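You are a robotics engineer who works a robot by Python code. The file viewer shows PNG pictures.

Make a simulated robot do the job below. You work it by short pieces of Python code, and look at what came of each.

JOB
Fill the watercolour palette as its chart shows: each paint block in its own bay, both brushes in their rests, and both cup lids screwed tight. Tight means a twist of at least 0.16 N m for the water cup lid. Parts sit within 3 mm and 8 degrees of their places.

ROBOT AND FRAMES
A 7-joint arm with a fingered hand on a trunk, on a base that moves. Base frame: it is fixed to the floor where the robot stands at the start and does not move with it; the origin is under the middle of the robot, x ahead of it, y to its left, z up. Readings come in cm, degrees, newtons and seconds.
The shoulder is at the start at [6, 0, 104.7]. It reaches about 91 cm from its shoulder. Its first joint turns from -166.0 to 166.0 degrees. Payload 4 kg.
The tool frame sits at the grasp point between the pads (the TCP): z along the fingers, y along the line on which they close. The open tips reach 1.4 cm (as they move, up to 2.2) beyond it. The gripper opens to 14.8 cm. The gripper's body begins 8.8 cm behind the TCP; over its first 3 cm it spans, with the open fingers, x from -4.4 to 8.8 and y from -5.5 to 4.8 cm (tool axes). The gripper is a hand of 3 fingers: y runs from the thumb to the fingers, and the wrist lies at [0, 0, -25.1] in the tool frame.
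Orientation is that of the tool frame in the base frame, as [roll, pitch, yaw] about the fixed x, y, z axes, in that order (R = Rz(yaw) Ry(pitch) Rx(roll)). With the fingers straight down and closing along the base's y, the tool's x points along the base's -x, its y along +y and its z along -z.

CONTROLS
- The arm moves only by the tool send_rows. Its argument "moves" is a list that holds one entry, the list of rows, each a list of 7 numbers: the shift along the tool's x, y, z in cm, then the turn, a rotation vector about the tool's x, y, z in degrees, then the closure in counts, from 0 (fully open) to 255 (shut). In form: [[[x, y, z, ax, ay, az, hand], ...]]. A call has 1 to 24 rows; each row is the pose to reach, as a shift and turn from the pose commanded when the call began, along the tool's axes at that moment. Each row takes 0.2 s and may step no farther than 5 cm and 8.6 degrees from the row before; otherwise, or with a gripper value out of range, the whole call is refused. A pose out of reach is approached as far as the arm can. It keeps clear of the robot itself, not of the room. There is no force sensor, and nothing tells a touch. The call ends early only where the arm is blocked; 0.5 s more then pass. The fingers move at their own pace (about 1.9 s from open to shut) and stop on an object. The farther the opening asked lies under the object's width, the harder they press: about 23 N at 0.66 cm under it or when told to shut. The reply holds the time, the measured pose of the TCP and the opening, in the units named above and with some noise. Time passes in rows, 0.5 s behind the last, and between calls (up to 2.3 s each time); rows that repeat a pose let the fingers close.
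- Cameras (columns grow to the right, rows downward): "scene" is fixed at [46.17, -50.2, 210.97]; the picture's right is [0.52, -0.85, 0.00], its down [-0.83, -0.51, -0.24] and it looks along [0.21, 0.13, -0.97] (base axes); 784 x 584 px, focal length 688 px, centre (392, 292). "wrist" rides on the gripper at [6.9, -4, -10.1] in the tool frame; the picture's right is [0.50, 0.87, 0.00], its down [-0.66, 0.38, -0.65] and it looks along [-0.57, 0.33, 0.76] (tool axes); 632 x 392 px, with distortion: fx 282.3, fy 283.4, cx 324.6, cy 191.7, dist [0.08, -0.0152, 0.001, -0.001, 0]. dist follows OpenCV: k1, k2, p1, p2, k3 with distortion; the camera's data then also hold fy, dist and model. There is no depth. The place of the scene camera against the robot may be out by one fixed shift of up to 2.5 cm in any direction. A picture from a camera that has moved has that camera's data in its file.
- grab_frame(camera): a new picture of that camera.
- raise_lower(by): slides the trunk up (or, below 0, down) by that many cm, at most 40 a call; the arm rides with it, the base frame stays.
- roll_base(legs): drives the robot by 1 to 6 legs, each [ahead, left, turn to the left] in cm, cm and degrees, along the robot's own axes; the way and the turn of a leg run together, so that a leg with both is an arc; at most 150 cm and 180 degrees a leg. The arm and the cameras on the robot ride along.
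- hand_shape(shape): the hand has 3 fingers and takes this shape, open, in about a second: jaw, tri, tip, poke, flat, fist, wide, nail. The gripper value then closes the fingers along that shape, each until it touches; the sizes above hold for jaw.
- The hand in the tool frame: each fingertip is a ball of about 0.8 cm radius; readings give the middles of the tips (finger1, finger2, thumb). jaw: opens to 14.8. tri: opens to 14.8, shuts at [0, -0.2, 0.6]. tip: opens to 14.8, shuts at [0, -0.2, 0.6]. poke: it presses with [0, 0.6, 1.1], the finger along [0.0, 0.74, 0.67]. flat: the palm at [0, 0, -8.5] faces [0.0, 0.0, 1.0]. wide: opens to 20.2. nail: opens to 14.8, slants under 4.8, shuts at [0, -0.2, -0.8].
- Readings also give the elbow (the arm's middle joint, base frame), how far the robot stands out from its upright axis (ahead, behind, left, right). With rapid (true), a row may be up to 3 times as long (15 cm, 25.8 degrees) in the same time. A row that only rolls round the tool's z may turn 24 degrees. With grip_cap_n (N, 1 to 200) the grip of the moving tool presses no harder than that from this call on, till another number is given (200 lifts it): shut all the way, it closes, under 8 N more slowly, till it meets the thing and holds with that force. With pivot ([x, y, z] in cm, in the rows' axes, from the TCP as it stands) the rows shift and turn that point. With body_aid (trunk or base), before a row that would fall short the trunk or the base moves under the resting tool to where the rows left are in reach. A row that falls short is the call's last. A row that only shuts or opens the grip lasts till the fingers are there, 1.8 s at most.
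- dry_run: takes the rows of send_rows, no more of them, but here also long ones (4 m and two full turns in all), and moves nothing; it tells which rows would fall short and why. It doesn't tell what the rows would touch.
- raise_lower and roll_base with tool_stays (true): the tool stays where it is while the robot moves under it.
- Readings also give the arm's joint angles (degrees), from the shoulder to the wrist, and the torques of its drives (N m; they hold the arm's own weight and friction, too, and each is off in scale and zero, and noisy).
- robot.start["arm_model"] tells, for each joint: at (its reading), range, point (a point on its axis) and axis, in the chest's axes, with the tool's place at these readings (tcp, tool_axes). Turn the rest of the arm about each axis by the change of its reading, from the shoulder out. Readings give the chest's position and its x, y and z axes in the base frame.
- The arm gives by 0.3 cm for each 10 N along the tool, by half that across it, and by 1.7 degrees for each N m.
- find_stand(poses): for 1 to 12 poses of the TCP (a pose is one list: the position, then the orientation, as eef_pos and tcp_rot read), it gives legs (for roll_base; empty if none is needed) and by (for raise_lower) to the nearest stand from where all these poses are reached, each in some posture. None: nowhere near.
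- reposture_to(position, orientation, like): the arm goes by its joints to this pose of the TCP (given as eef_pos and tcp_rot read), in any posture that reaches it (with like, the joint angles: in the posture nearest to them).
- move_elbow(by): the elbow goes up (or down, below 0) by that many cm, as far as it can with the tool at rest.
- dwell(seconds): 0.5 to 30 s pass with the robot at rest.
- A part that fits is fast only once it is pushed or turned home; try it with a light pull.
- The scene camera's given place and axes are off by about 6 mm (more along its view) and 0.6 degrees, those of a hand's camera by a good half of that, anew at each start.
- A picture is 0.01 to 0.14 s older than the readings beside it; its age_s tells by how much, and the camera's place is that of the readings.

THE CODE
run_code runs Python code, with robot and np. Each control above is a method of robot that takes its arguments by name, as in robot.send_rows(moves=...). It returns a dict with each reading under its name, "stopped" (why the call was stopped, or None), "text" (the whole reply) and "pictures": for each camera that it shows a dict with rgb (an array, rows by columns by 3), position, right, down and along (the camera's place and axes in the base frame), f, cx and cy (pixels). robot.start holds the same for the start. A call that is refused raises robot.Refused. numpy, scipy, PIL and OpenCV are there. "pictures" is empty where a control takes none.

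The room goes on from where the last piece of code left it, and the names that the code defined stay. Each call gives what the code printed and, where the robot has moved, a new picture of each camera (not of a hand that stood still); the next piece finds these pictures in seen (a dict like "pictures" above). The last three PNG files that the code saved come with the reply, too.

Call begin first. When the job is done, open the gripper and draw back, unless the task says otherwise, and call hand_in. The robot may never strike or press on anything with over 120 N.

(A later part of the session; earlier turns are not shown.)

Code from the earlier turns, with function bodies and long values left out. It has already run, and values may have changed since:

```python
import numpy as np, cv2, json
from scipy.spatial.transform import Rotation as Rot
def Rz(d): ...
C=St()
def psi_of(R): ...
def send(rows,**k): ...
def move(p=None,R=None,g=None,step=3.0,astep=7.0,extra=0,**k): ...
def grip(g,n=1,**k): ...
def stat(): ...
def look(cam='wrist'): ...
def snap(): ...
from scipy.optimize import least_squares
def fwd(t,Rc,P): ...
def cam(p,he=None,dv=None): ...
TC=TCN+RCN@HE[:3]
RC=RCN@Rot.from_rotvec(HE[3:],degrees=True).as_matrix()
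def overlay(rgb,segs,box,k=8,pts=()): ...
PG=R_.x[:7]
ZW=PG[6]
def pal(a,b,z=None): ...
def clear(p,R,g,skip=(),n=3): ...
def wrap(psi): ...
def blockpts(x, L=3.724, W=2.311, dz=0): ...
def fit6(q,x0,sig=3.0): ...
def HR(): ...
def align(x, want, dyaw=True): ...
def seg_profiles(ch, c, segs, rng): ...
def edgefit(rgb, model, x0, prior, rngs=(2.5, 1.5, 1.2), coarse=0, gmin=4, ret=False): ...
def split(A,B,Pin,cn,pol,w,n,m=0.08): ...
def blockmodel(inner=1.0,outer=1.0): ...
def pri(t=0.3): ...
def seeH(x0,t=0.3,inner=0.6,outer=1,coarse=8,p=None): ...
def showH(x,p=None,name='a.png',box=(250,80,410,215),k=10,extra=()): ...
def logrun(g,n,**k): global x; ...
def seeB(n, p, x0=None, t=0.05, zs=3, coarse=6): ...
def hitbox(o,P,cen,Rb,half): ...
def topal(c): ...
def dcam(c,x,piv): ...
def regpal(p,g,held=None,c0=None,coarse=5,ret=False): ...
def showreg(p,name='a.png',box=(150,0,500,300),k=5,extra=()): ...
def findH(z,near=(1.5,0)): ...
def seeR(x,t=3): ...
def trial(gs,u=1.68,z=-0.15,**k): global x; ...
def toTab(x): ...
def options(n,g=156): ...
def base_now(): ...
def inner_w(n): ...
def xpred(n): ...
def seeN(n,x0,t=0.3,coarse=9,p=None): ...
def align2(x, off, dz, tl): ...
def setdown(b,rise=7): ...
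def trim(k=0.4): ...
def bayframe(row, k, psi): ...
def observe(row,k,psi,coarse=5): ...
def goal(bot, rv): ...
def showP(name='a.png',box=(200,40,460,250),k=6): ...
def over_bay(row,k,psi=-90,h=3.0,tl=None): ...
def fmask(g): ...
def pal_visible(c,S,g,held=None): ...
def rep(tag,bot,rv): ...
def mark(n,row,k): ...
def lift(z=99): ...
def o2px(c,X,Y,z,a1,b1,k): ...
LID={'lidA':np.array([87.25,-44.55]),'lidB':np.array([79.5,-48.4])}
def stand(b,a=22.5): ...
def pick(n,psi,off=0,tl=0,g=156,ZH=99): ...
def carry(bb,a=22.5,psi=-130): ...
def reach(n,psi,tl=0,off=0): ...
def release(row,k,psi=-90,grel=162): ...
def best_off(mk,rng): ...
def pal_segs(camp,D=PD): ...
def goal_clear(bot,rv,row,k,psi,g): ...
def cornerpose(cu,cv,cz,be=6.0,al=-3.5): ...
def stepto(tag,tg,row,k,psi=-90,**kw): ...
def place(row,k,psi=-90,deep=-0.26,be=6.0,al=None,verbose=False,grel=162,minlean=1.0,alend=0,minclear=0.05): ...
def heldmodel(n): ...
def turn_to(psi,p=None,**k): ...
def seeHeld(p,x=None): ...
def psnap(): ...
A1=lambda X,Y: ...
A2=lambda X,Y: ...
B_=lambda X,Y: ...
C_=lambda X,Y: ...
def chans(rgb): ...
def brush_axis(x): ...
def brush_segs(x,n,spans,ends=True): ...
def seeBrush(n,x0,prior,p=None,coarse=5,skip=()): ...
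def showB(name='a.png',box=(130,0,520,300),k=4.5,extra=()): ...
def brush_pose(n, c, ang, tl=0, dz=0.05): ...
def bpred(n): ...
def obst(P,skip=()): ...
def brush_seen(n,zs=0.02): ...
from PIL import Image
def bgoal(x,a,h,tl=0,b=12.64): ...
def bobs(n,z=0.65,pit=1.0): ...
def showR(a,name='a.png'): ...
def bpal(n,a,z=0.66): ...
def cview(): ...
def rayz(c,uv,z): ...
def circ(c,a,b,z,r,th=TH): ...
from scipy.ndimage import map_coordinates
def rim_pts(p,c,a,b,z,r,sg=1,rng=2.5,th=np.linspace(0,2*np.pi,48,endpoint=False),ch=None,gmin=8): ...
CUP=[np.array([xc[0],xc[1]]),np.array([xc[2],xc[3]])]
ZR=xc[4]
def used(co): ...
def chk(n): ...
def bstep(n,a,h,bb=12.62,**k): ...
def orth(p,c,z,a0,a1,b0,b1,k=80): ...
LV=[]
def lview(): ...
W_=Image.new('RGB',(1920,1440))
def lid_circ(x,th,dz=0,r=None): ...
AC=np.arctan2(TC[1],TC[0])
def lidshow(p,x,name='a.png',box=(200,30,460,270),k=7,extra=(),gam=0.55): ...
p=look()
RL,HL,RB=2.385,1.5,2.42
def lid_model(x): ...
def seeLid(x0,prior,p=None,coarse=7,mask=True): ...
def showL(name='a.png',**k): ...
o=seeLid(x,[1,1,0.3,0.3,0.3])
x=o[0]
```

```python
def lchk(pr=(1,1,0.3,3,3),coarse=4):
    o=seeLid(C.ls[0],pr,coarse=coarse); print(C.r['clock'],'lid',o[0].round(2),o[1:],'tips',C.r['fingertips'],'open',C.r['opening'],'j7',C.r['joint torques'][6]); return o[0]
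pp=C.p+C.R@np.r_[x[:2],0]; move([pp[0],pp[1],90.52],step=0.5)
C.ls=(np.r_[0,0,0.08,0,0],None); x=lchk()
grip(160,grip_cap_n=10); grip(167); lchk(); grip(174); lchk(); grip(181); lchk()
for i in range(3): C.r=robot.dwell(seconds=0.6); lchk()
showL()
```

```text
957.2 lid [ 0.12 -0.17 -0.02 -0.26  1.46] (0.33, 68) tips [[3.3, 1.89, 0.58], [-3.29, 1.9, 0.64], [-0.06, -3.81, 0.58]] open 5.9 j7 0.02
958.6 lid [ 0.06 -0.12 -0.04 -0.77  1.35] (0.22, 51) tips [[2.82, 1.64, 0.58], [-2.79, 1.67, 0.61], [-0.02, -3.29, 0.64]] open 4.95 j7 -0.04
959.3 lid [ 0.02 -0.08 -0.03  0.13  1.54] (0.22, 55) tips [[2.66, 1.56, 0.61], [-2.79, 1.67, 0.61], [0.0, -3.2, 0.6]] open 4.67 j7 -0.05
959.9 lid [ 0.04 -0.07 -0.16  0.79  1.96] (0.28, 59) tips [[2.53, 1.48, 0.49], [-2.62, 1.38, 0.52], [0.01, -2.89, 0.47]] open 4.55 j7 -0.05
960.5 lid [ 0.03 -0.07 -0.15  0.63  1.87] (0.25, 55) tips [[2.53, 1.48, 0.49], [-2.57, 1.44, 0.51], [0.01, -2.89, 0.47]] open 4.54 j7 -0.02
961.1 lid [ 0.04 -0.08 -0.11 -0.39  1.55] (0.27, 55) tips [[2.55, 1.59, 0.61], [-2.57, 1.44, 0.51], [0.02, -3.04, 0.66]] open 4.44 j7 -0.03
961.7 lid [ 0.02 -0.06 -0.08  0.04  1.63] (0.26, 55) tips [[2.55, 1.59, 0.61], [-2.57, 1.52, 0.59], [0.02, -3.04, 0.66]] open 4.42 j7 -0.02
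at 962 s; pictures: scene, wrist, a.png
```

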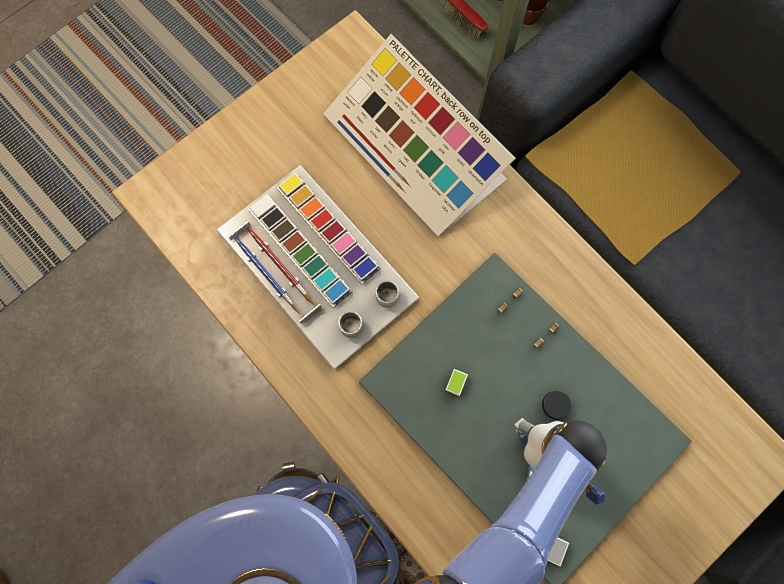

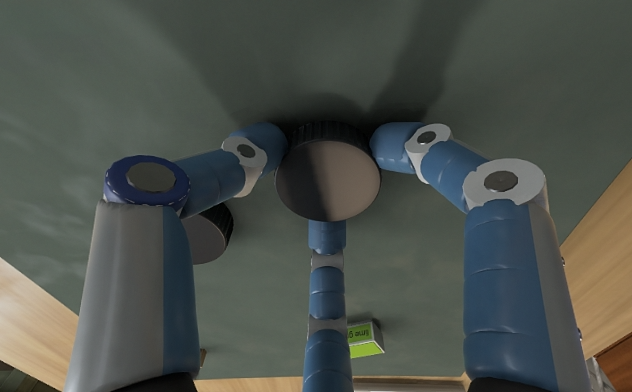

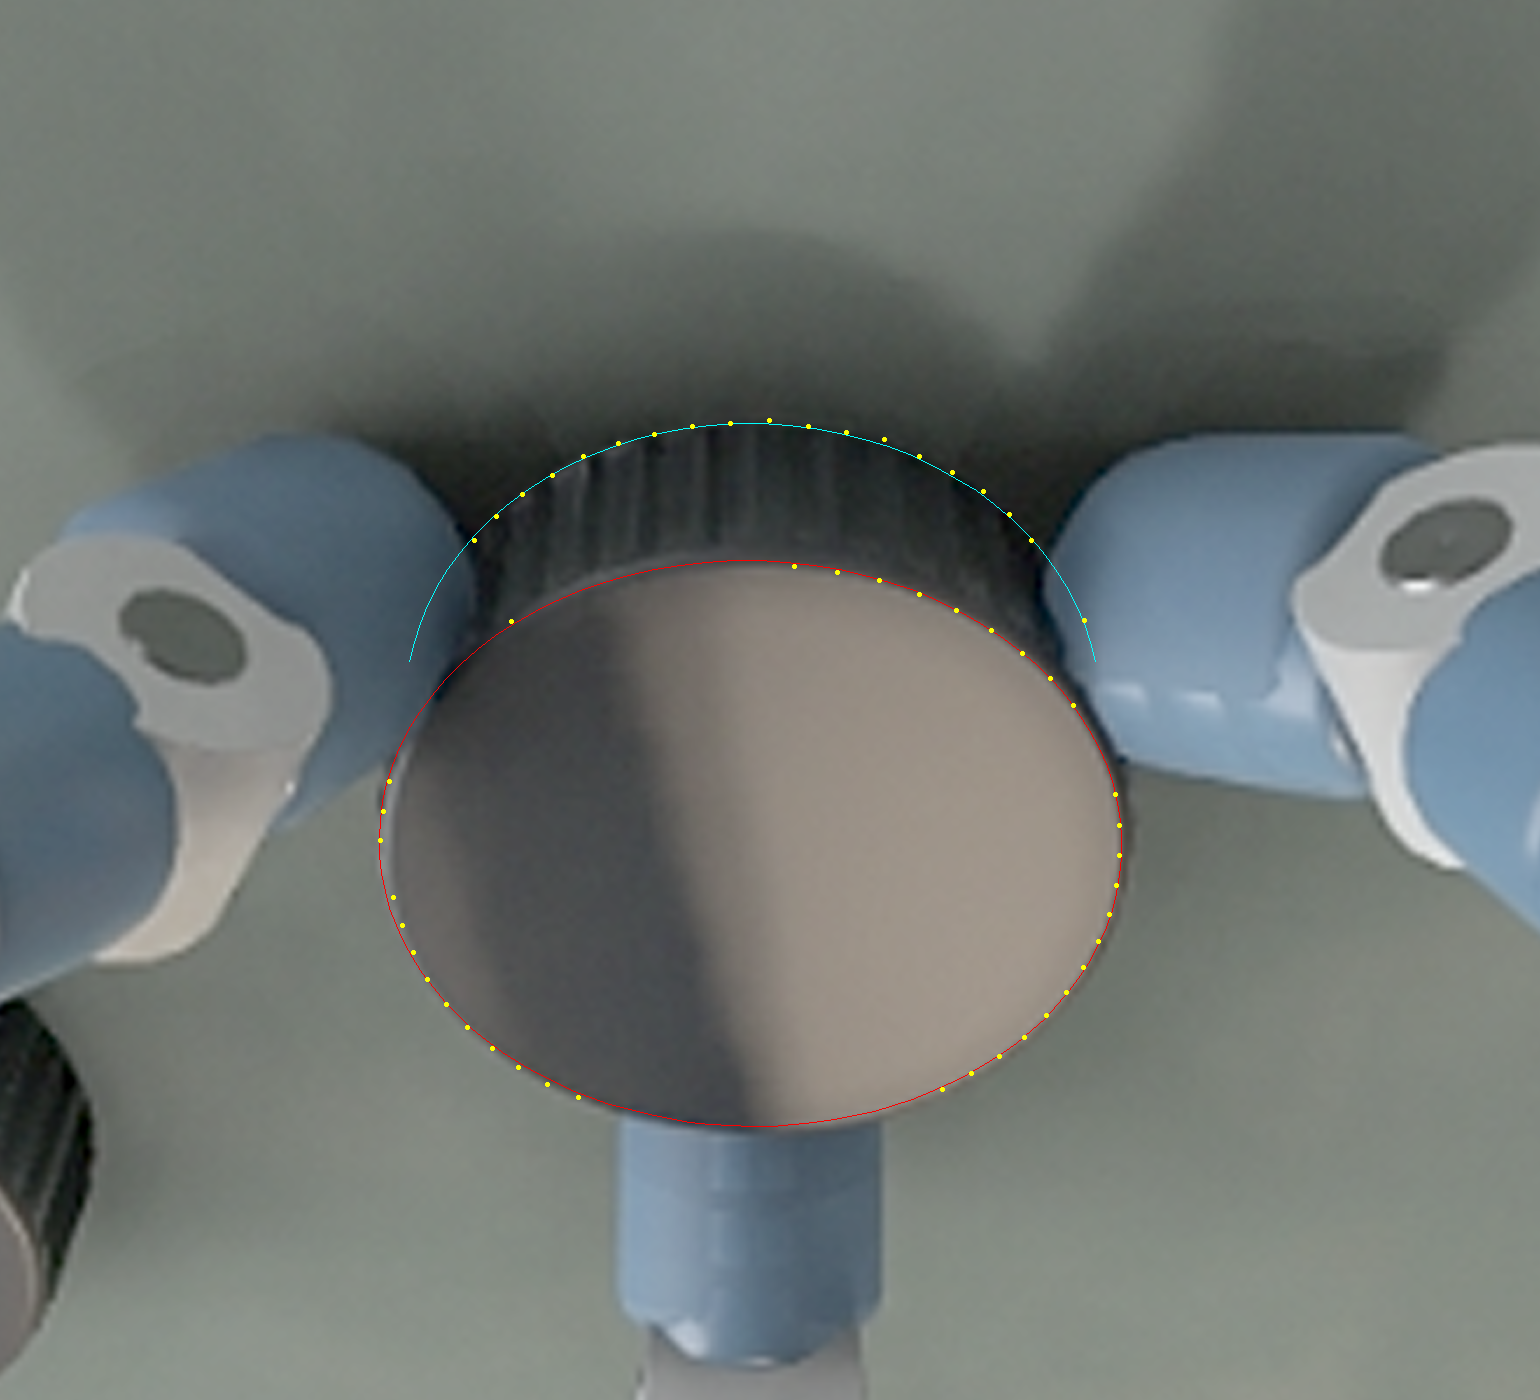

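```python
move(C.p+[0,0,1.2],step=0.4); lchk()
move([C.p[0],C.p[1],97],-90,step=2); trim(); lchk()
turn_to(-90,[74,-39,99.5],step=2.5); stand(-10,22.5); lchk()
CT=[pal(*CUP[0]),pal(*CUP[1])]; print(CT)
turn_to(-75,[CT[1][0],CT[1][1],97.5],step=2); stat(); lchk(); showL(box=(160,0,480,260),k=6)
```

```text
962.8 lid [ 0.   -0.07 -0.06 -1.02  1.27] (0.3, 55) tips [[2.46, 1.55, 0.45], [-2.67, 1.51, 0.51], [0.02, -3.04, 0.66]] open 4.42 j7 0.0
963.9 lid [ 0.01 -0.06 -0.09  0.19  2.03] (0.28, 58) tips [[2.46, 1.55, 0.45], [-2.58, 1.51, 0.6], [0.02, -3.04, 0.66]] open 4.43 j7 0.03
base [22.5 -9.8] -0.5
967.9 lid [ 0.05 -0.07 -0.21 -0.26  2.13] (0.17, 60) tips [[2.45, 1.51, 0.46], [-2.58, 1.49, 0.51], [-0.03, -2.97, 0.44]] open 4.54 j7 -0.07
[array([69.28374561, -9.88477632, 89.87174744]), array([77.90892775, -9.92462249, 89.87174744])]
t 969.5 cmd [77.89 -9.8  97.63] -75.0 meas [77.85 -9.61 97.82] -75.0 zaxis [-0.003  0.003 -1.   ] open 4.54 q [23.1, 35.8, 33.7, 93.4, -22.4, 57.8, -147.8]
969.5 lid [ 0.05 -0.1  -0.22 -1.17  1.72] (0.28, 55) tips [[2.52, 1.41, 0.47], [-2.58, 1.49, 0.51], [-0.03, -2.97, 0.44]] open 4.54 j7 0.0
at 970 s; pictures: scene, wrist, a.png
```

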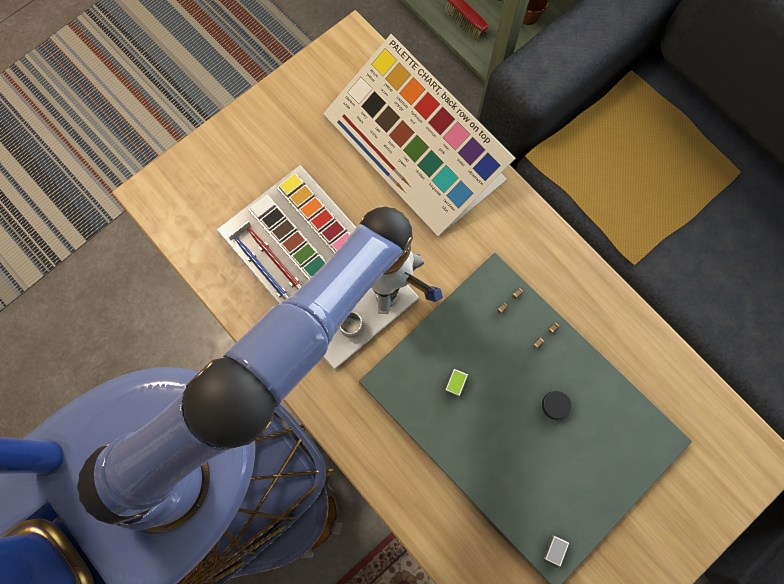

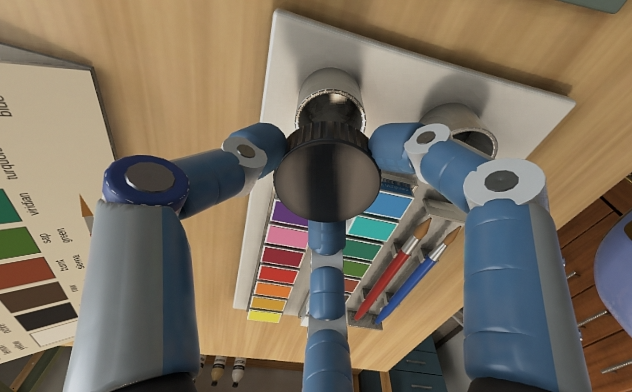

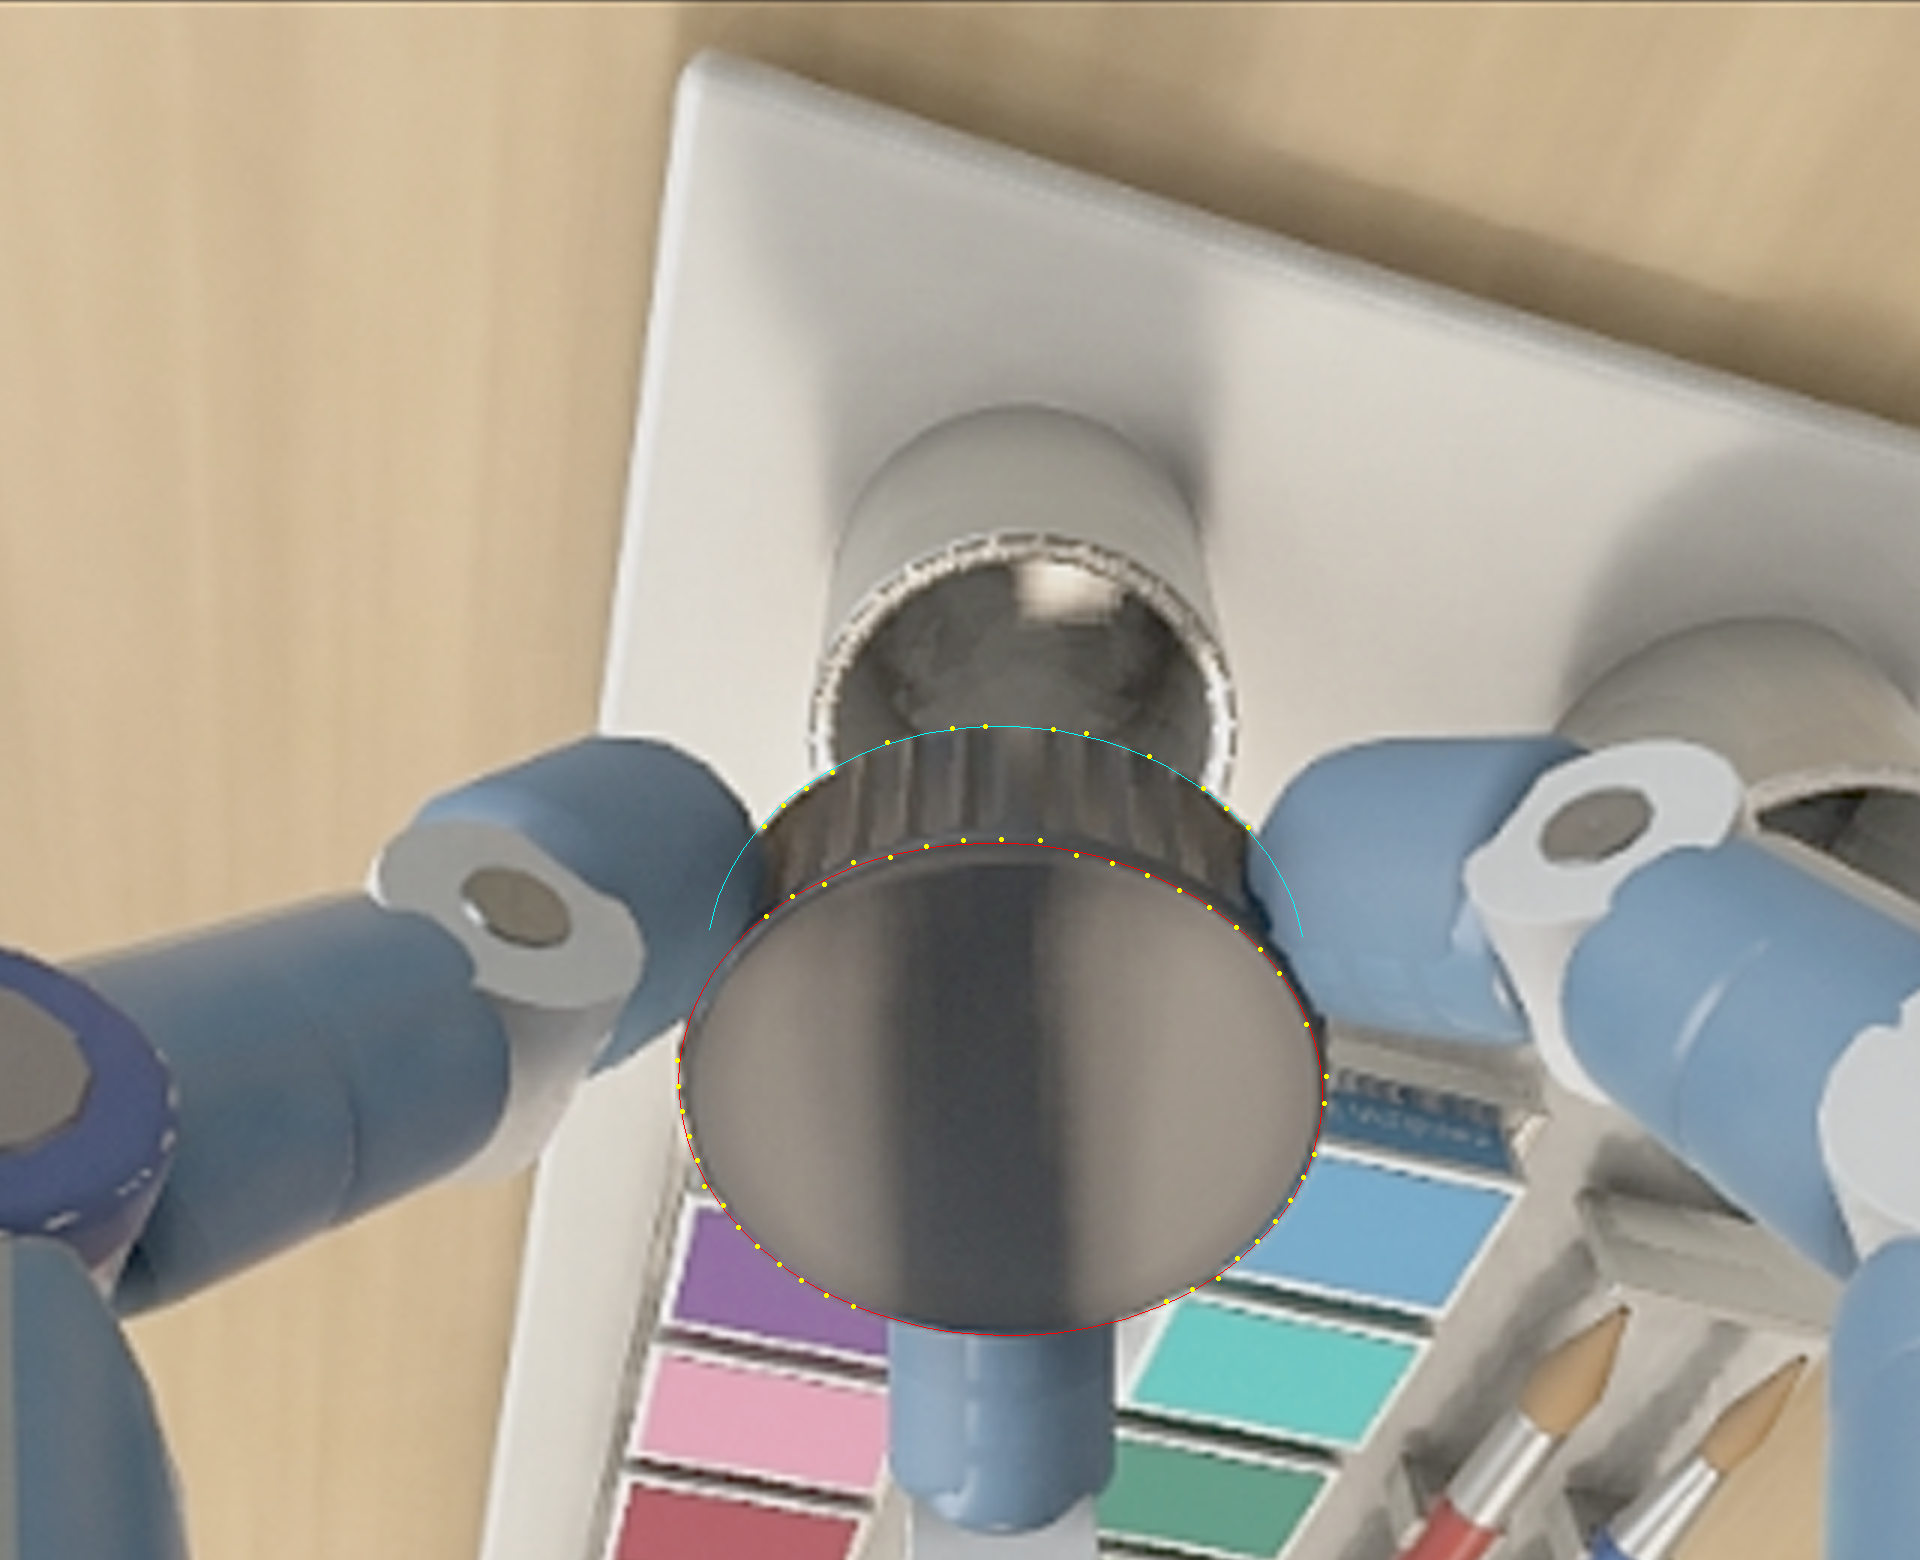

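```python
_fm_plain=fmask
C.lidmask=True
def fmask(g):
    m=_fm_plain(g)
    if C.lidmask=='on':
        x=C.ls[0]; th=np.linspace(0,2*np.pi,40); Q=np.vstack([lid_circ(x,th,0,2.6),lid_circ(x,th,HL,2.6)]); cv2.fillConvexPoly(m,cv2.convexHull(fwd(TC,RC,Q).astype(np.int32)),1)
    return m
def lobs(k,show=None,xl=None):
    p=look(); o=seeLid(C.ls[0] if xl is None else xl,(1,1,0.3,3,3),p=p,coarse=4); x=o[0]
    C.lidmask='on'
    try:
        c,cor,err,nf,ns=regpal(p,C.g); m=fmask(C.g)
    finally: C.lidmask=True
    Rt=c[1]@RC.T; pt=c[0]-Rt@TC; q=pt+Rt@(x[:3]+[0,0,HL])
    # the cup's own edges
    L=[e for e in rim_pts(p,c,*CUP[k],ZR,1.861,rng=4) if not m[int(e[1][1]),int(e[1][0])]]; s=''
    if len(L)>14:
        f_=lambda y:((circ(c,y[0],y[1],ZR,1.861,np.array([e[0] for e in L]))-np.array([e[1] for e in L]))*np.array([e[2] for e in L])).sum(1)
        s='rim off %s (%d)'%((least_squares(f_,CUP[k],loss='soft_l1',f_scale=.3).x-CUP[k]).round(2),len(L))
    print(C.r['clock'],'lid',x.round(2),o[1],'reg',cor.round(2),round(err,2),nf,'| axis',(pt[:2]-CUP[k]).round(2),'tcp z',round(pt[2],2),'lid bottom',(q-np.r_[CUP[k],ZR]).round(2),'lean',np.degrees(Rt[:2,2]).round(2),s)
    C.bo=(p,c); C.lo=(pt,Rt,q)
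    if show: showL(show,box=(190,30,460,260),k=6,extra=[(circ(c,*CUP[k],ZR,1.861),'lime'),(circ(c,*CUP[k],ZR,2.1),'lime'),(circ(c,*CUP[k],-0.52,2.1),'blue')])
    return q-np.r_[CUP[k],ZR]
d=lobs(1,'a.png')
def tq(n=4):
    T=[C.r['joint torques']]
    for i in range(n-1): C.r=robot.dwell(seconds=0.5); T.append(C.r['joint torques'])
    return np.array(T)
def roll(a,dz=0,step=12,**k):
    n=int(np.ceil(abs(a)/step)); return send([[0,0,dz*i/n,0,0,a*i/n,C.g] for i in range(1,n+1)],**k)
for a in(20,20,-20,-30):
    roll(a); T=tq(); print(a,C.r['joint angles'][6],T[:,6],T.mean(0).round(2))
```

```text
969.5 lid [ 0.05 -0.1  -0.21 -1.2   1.58] 0.31 reg [ 0.12 -0.04  0.05  0.03  0.02  0.02] 0.1 16 | axis [0.09 0.27] tcp z 7.98 lid bottom [0.17 0.21 3.99] lean [-0.28  0.22] rim off [-0.02 -0.04] (22)
20 -130.0 [-0.06 -0.08 -0.02 -0.02] [  0.3  -10.47   3.42  -5.79  -0.06   0.04  -0.04]
20 -112.4 [-0.08 -0.07 -0.02 -0.03] [  0.4  -10.52   2.89  -5.72  -0.04   0.03  -0.05]
-20 -129.9 [ 0.01  0.01 -0.01 -0.02] [  0.32 -10.59   3.35  -5.64  -0.02  -0.    -0.  ]
-30 -156.2 [ 0.03  0.    0.   -0.03] [  0.3  -10.53   4.1   -5.5   -0.01  -0.01   0.  ]
at 979 s; pictures: scene, wrist, a.png
```

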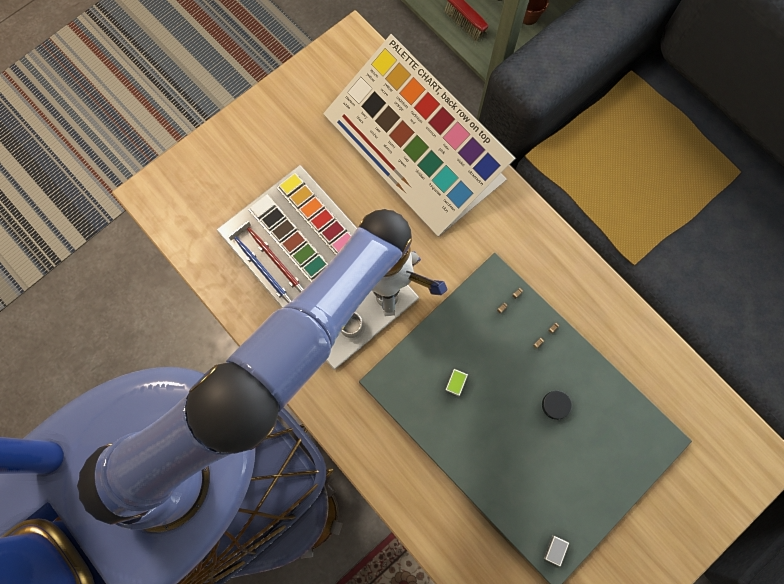

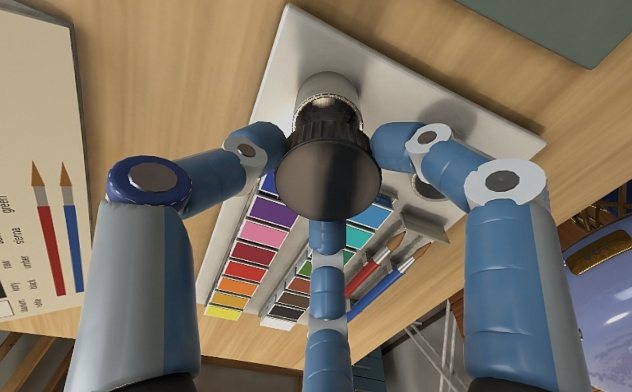

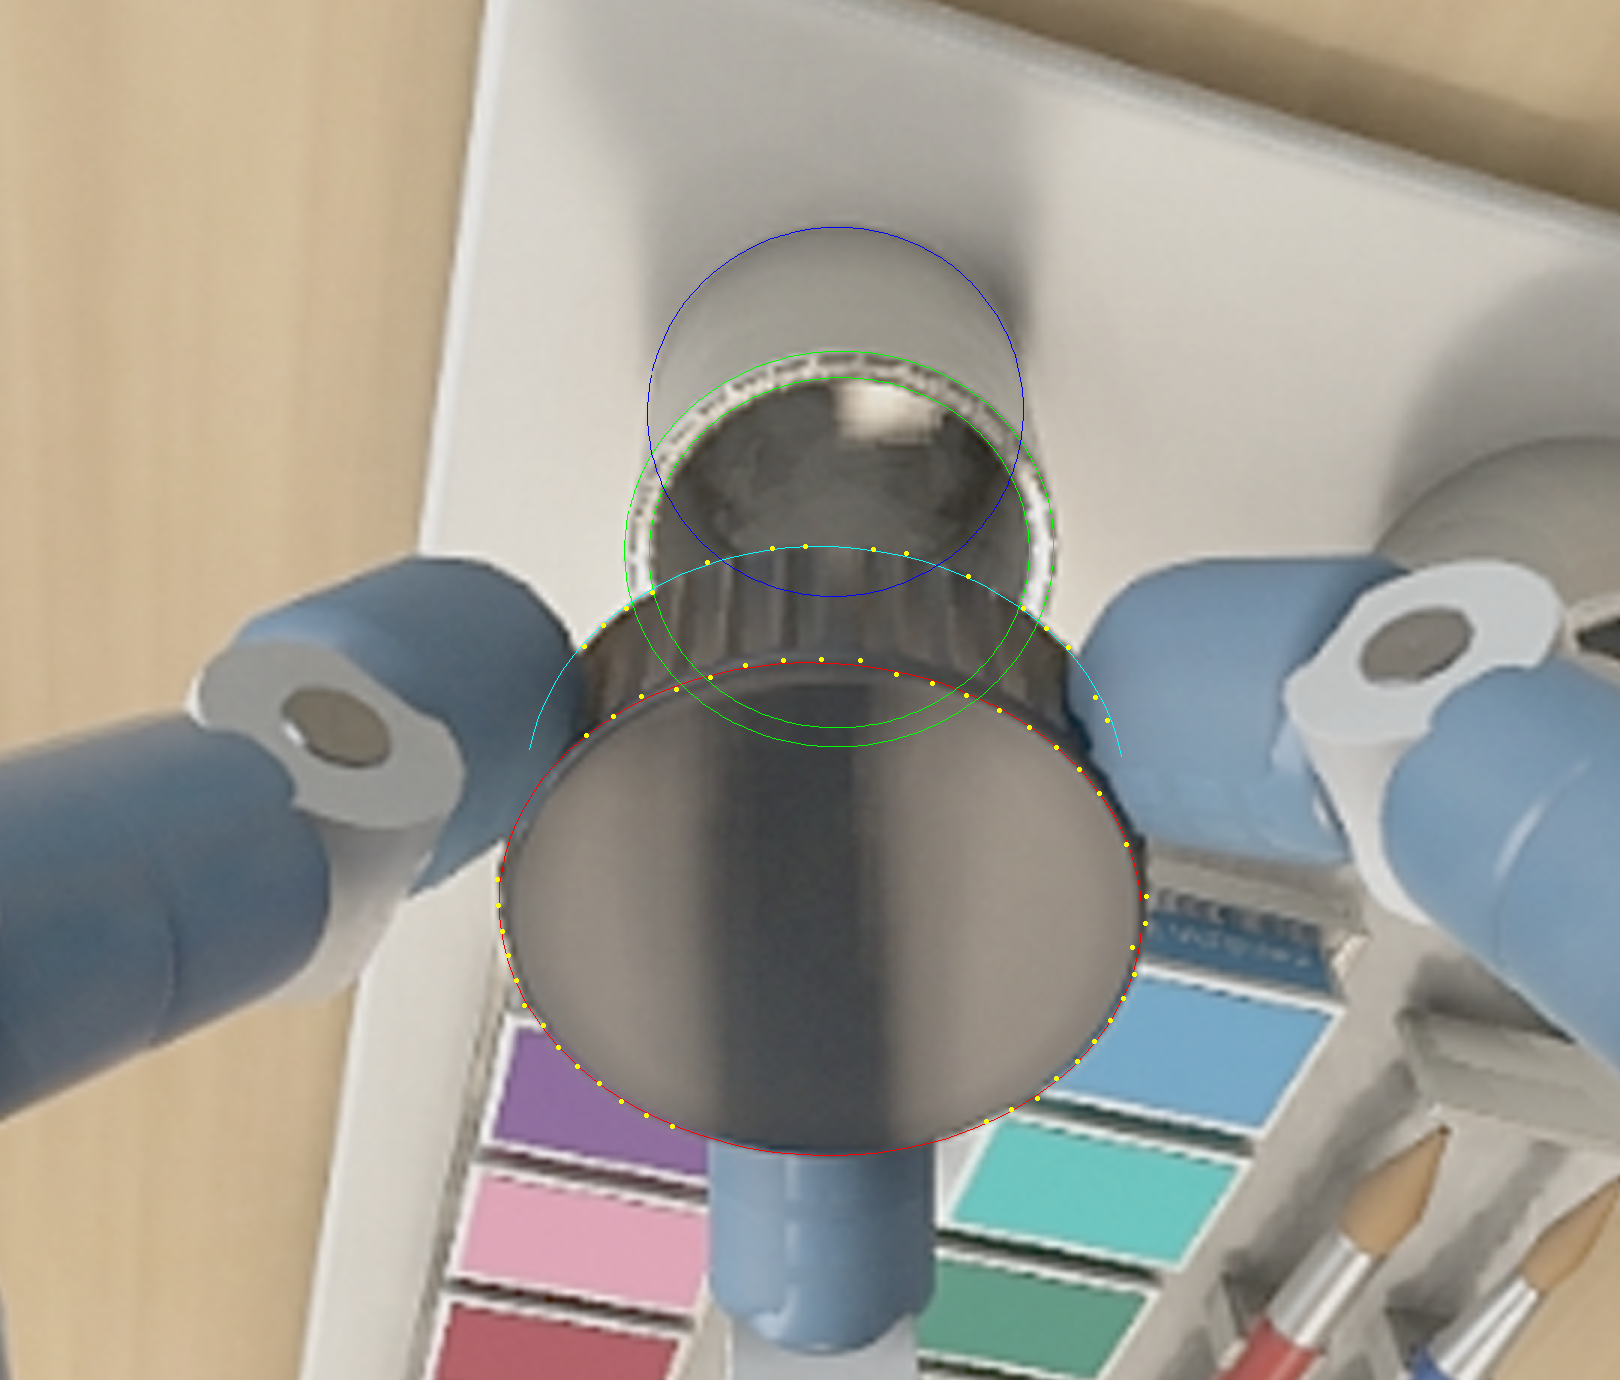

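```python
def lgo(k,h,step=0.6,show=None,gain=1.0):
    d=lobs(k); move(C.p+Rz(PG[2])@np.array([-d[0]*gain,-d[1]*gain,h-d[2]]),psi_of(C.R),step=step); return lobs(k,show)
d=lgo(1,1.5); d=lgo(1,0.4,0.4,'a.png'); T0=tq(3); print(T0.mean(0).round(2)); stat()
```

```text
979.1 lid [ 0.08 -0.06 -0.19  0.43  2.  ] 0.14 reg [ 0.02  0.   -0.02 -0.02  0.04  0.01] 0.12 16 | axis [-0.1   0.08] tcp z 7.76 lid bottom [-0.04  0.    3.75] lean [-0.02  0.16] rim off [-0.01 -0.04] (22)
980.4 lid [ 0.11 -0.07 -0.24  1.28  2.26] 0.26 reg [ 0.08 -0.   -0.06 -0.03  0.04  0.17] 0.18 35 | axis [-0.08  0.18] tcp z 5.52 lid bottom [-0.02  0.07  1.55] lean [-0.07  0.02] 
980.4 lid [ 0.11 -0.06 -0.23  1.45  2.14] 0.28 reg [ 0.08 -0.   -0.06 -0.03  0.05  0.17] 0.18 35 | axis [-0.08  0.18] tcp z 5.52 lid bottom [-0.03  0.07  1.55] lean [-0.07  0.02] 
981.4 lid [ 0.09 -0.07 -0.22  1.07  1.95] 0.19 reg [ 0.13 -0.06 -0.12 -0.04  0.02  0.34] 0.14 40 | axis [-0.09  0.1 ] tcp z 4.44 lid bottom [-0.02  0.    0.46] lean [-0.03  0.03] 
[  0.35 -10.86   4.39  -5.27  -0.02  -0.01  -0.04]
t 982.4 cmd [77.96 -9.87 94.23] -65.0 meas [77.85 -9.86 94.29] -65.3 zaxis [ 0.     0.002 -1.   ] open 4.48 q [24.0, 39.1, 34.5, 95.9, -26.4, 53.3, -154.7]
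at 982 s; pictures: scene, wrist, a.png
```

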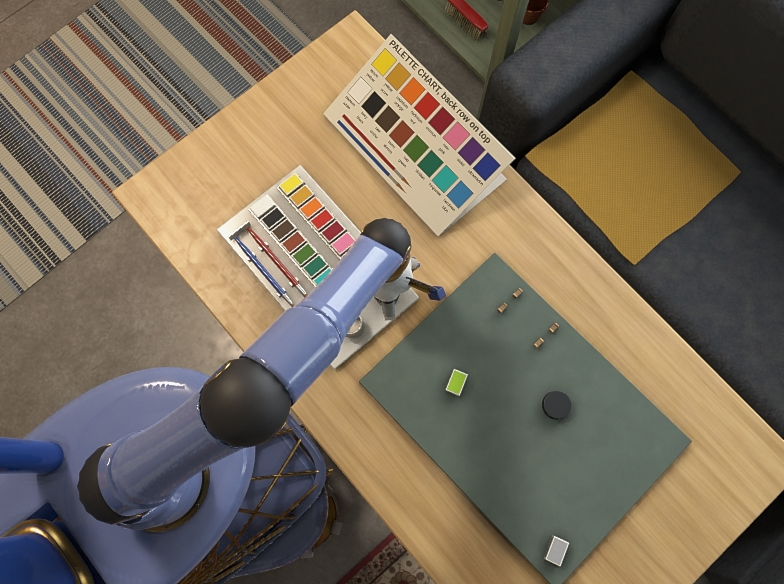

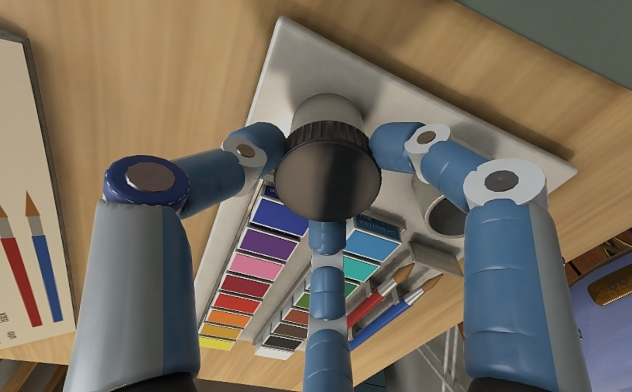

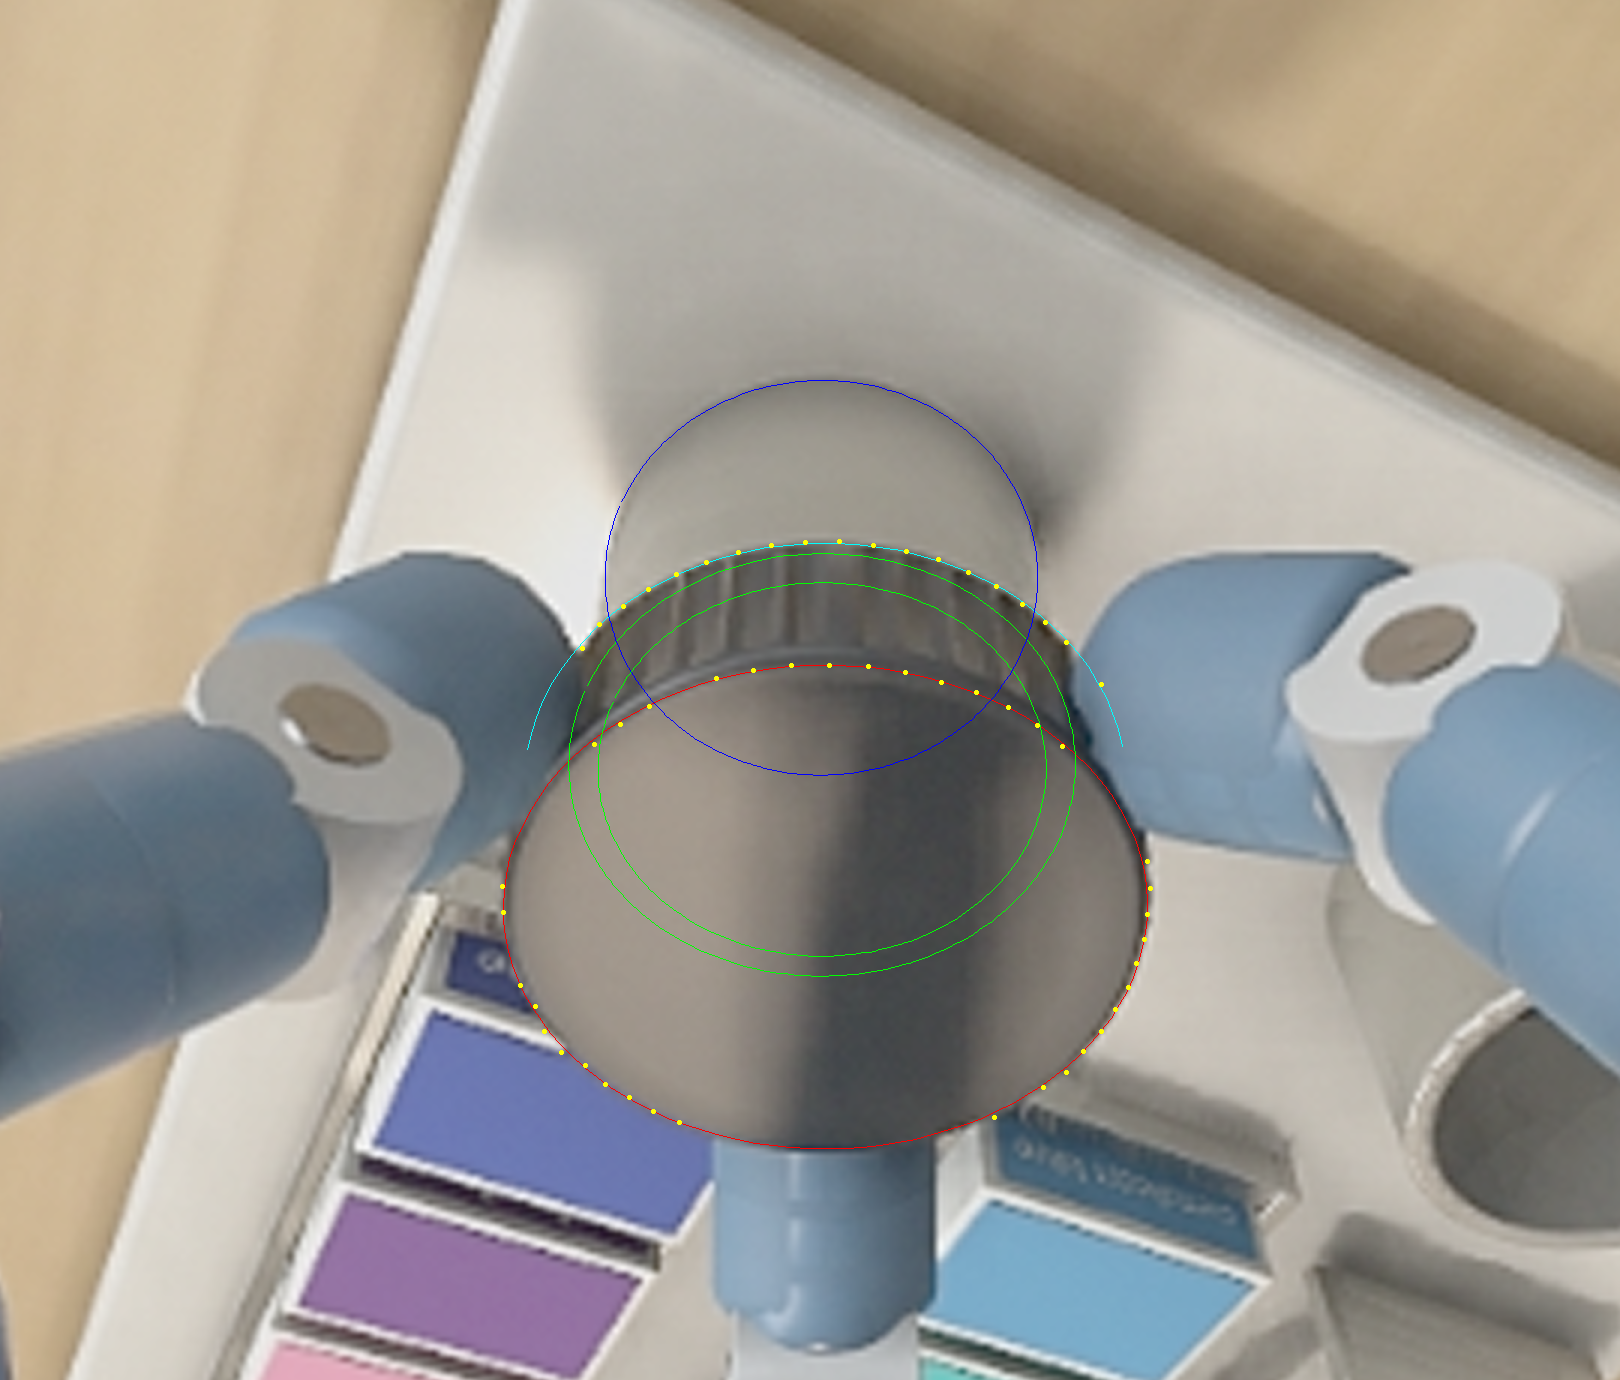

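```python
def down(k,dz,dxy=(0,0),show=None):
    move(C.p+[dxy[0],dxy[1],-dz],step=0.15); T=tq(2).mean(0); d=lobs(k,show); print('    cmd z',round(C.p[2]-ZW,2),'tips',C.r['fingertips'],'dT',(T-T0.mean(0)).round(2)); return d,T-T0.mean(0)
d,T=down(1,0.3,(0.03,-0.03))
for i in range(3):
    d,T=down(1,0.25,show='a.png')
    if T[1]>1.2: break
```

```text
983.7 lid [ 0.09 -0.1  -0.22  0.55  2.22] 0.19 reg [ 0.15  0.   -0.03 -0.04  0.06  0.19] 0.2 39 | axis [ 0.06 -0.  ] tcp z 4.28 lid bottom [ 0.15 -0.1   0.3 ] lean [0.   0.03] 
    cmd z 4.06 tips [[2.53, 1.44, 0.49], [-2.58, 1.38, 0.41], [-0.01, -3.0, 0.67]] dT [-0.35  0.34 -0.01  0.18 -0.   -0.07  0.04]
985.1 lid [ 0.06 -0.18 -0.3  -2.55  2.51] 0.16 reg [ 0.14 -0.03  0.01 -0.04  0.05  0.17] 0.17 41 | axis [ 0.06 -0.01] tcp z 4.09 lid bottom [ 0.23 -0.09  0.19] lean [-0.1   0.08] 
    cmd z 3.81 tips [[2.53, 1.44, 0.49], [-2.58, 1.38, 0.41], [-0.01, -3.0, 0.67]] dT [-0.27  2.05 -0.88  1.34  0.03 -0.04  0.  ]
at 985 s; pictures: scene, wrist, a.png
```

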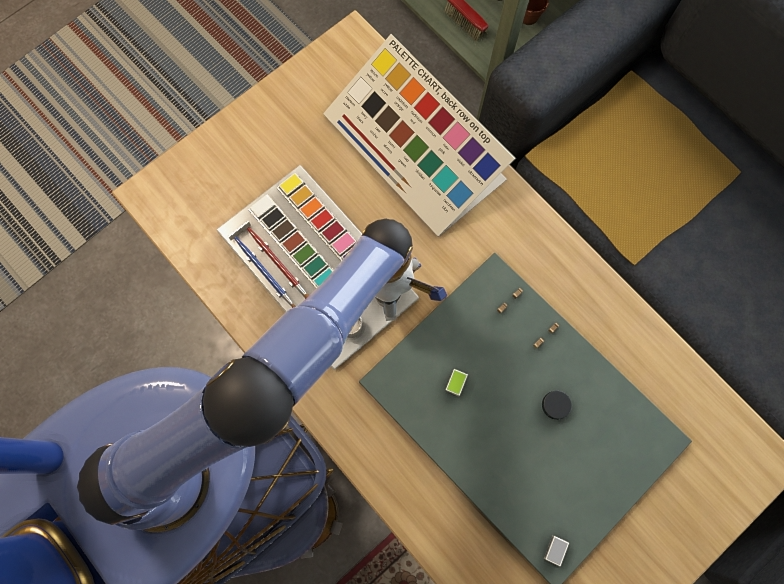

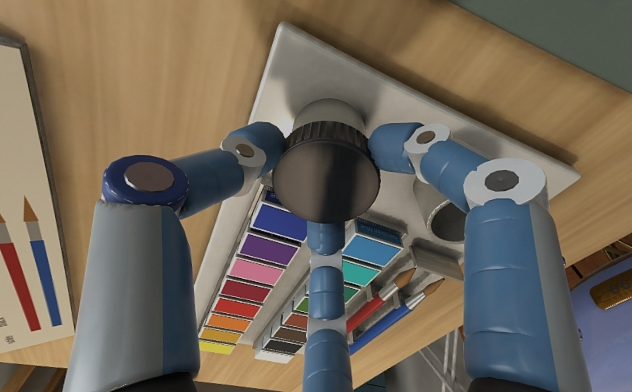

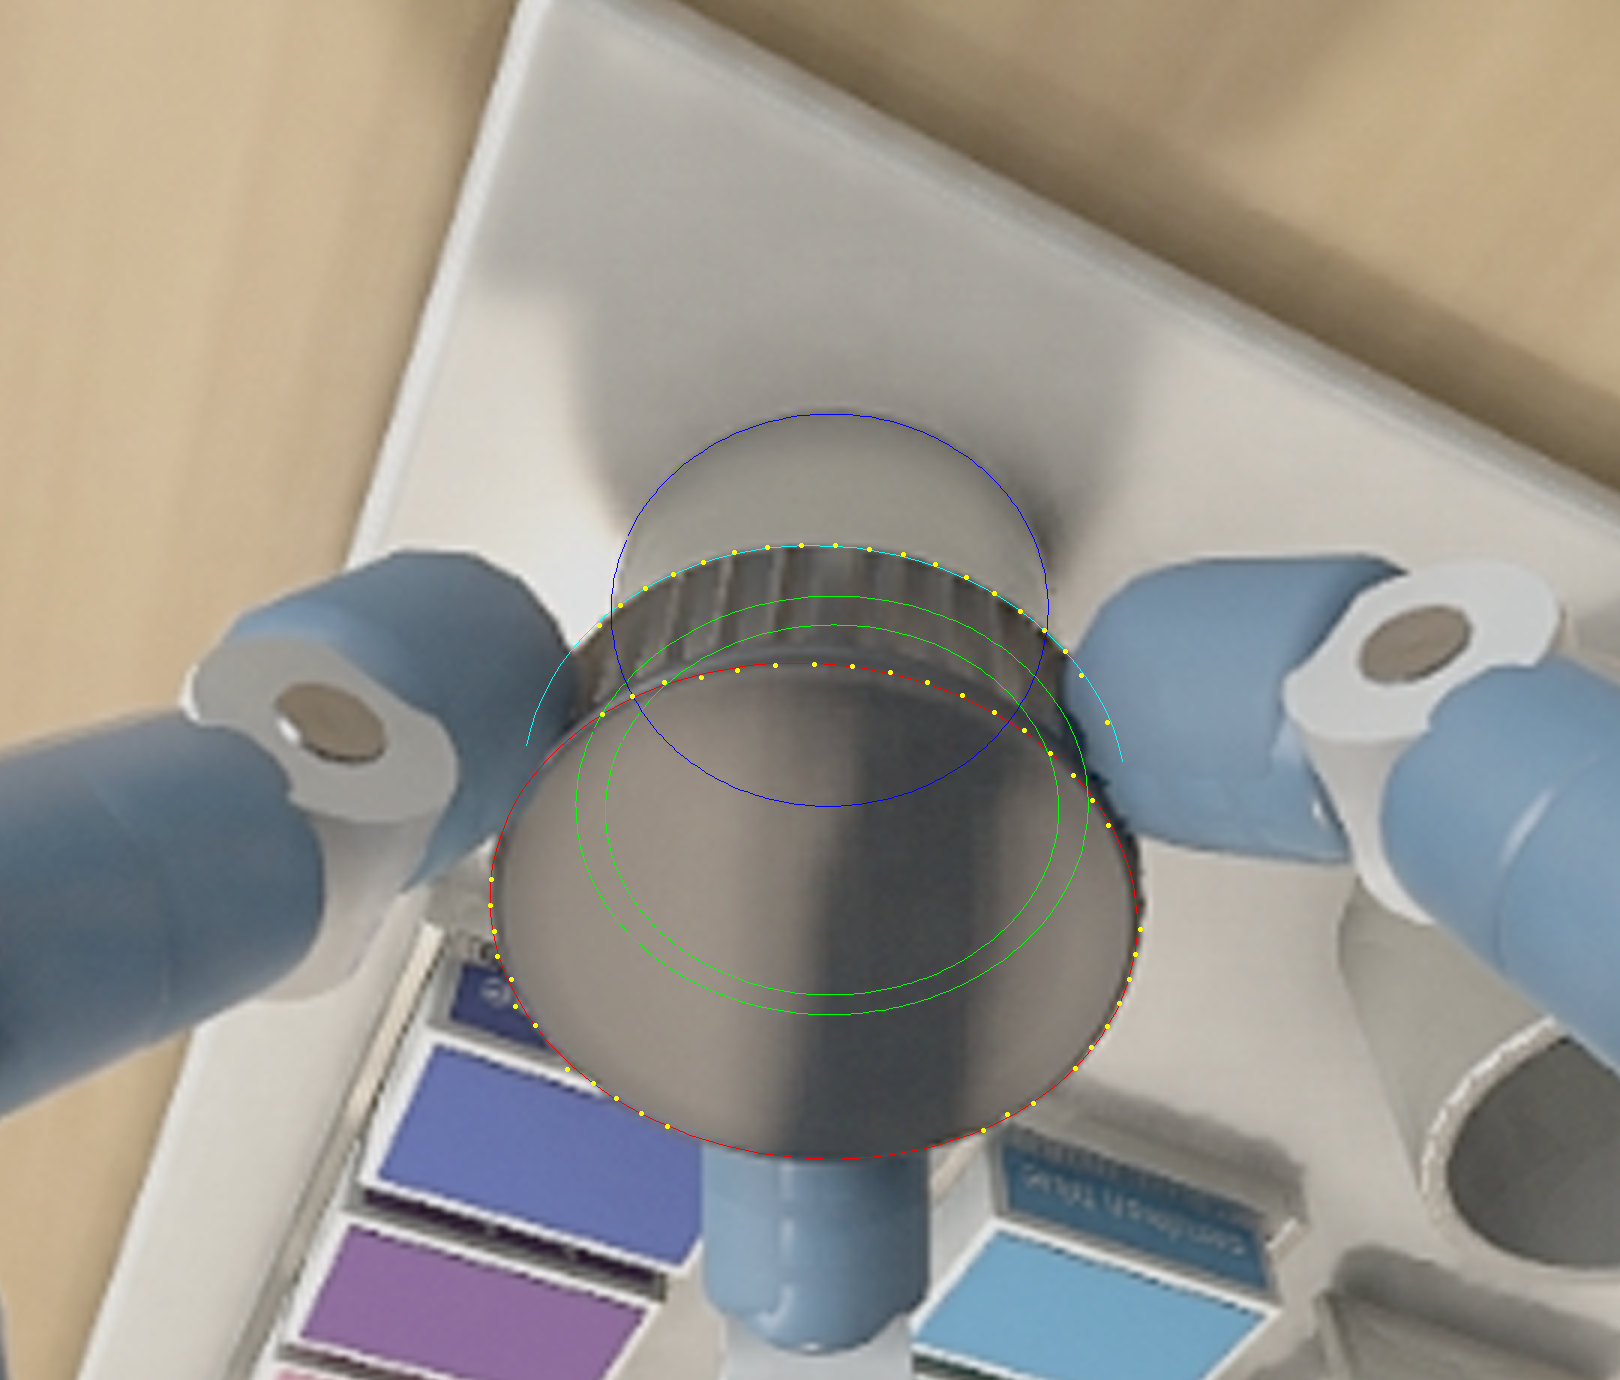

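```python
d,T=down(1,-0.08,(-0.17,0.08),show='a.png')
```

```text
986.3 lid [ 0.08 -0.13 -0.24  0.44  2.05] 0.18 reg [ 0.14 -0.04  0.04 -0.06  0.07  0.19] 0.18 45 | axis [-0.08  0.02] tcp z 3.89 lid bottom [ 0.04 -0.06 -0.08] lean [-0.16  0.01] 
    cmd z 3.89 tips [[2.53, 1.44, 0.49], [-2.59, 1.48, 0.51], [0.0, -3.02, 0.6]] dT [-0.19  1.14 -0.65  1.37  0.07  0.18  0.06]
at 986 s; pictures: scene, wrist, a.png
```

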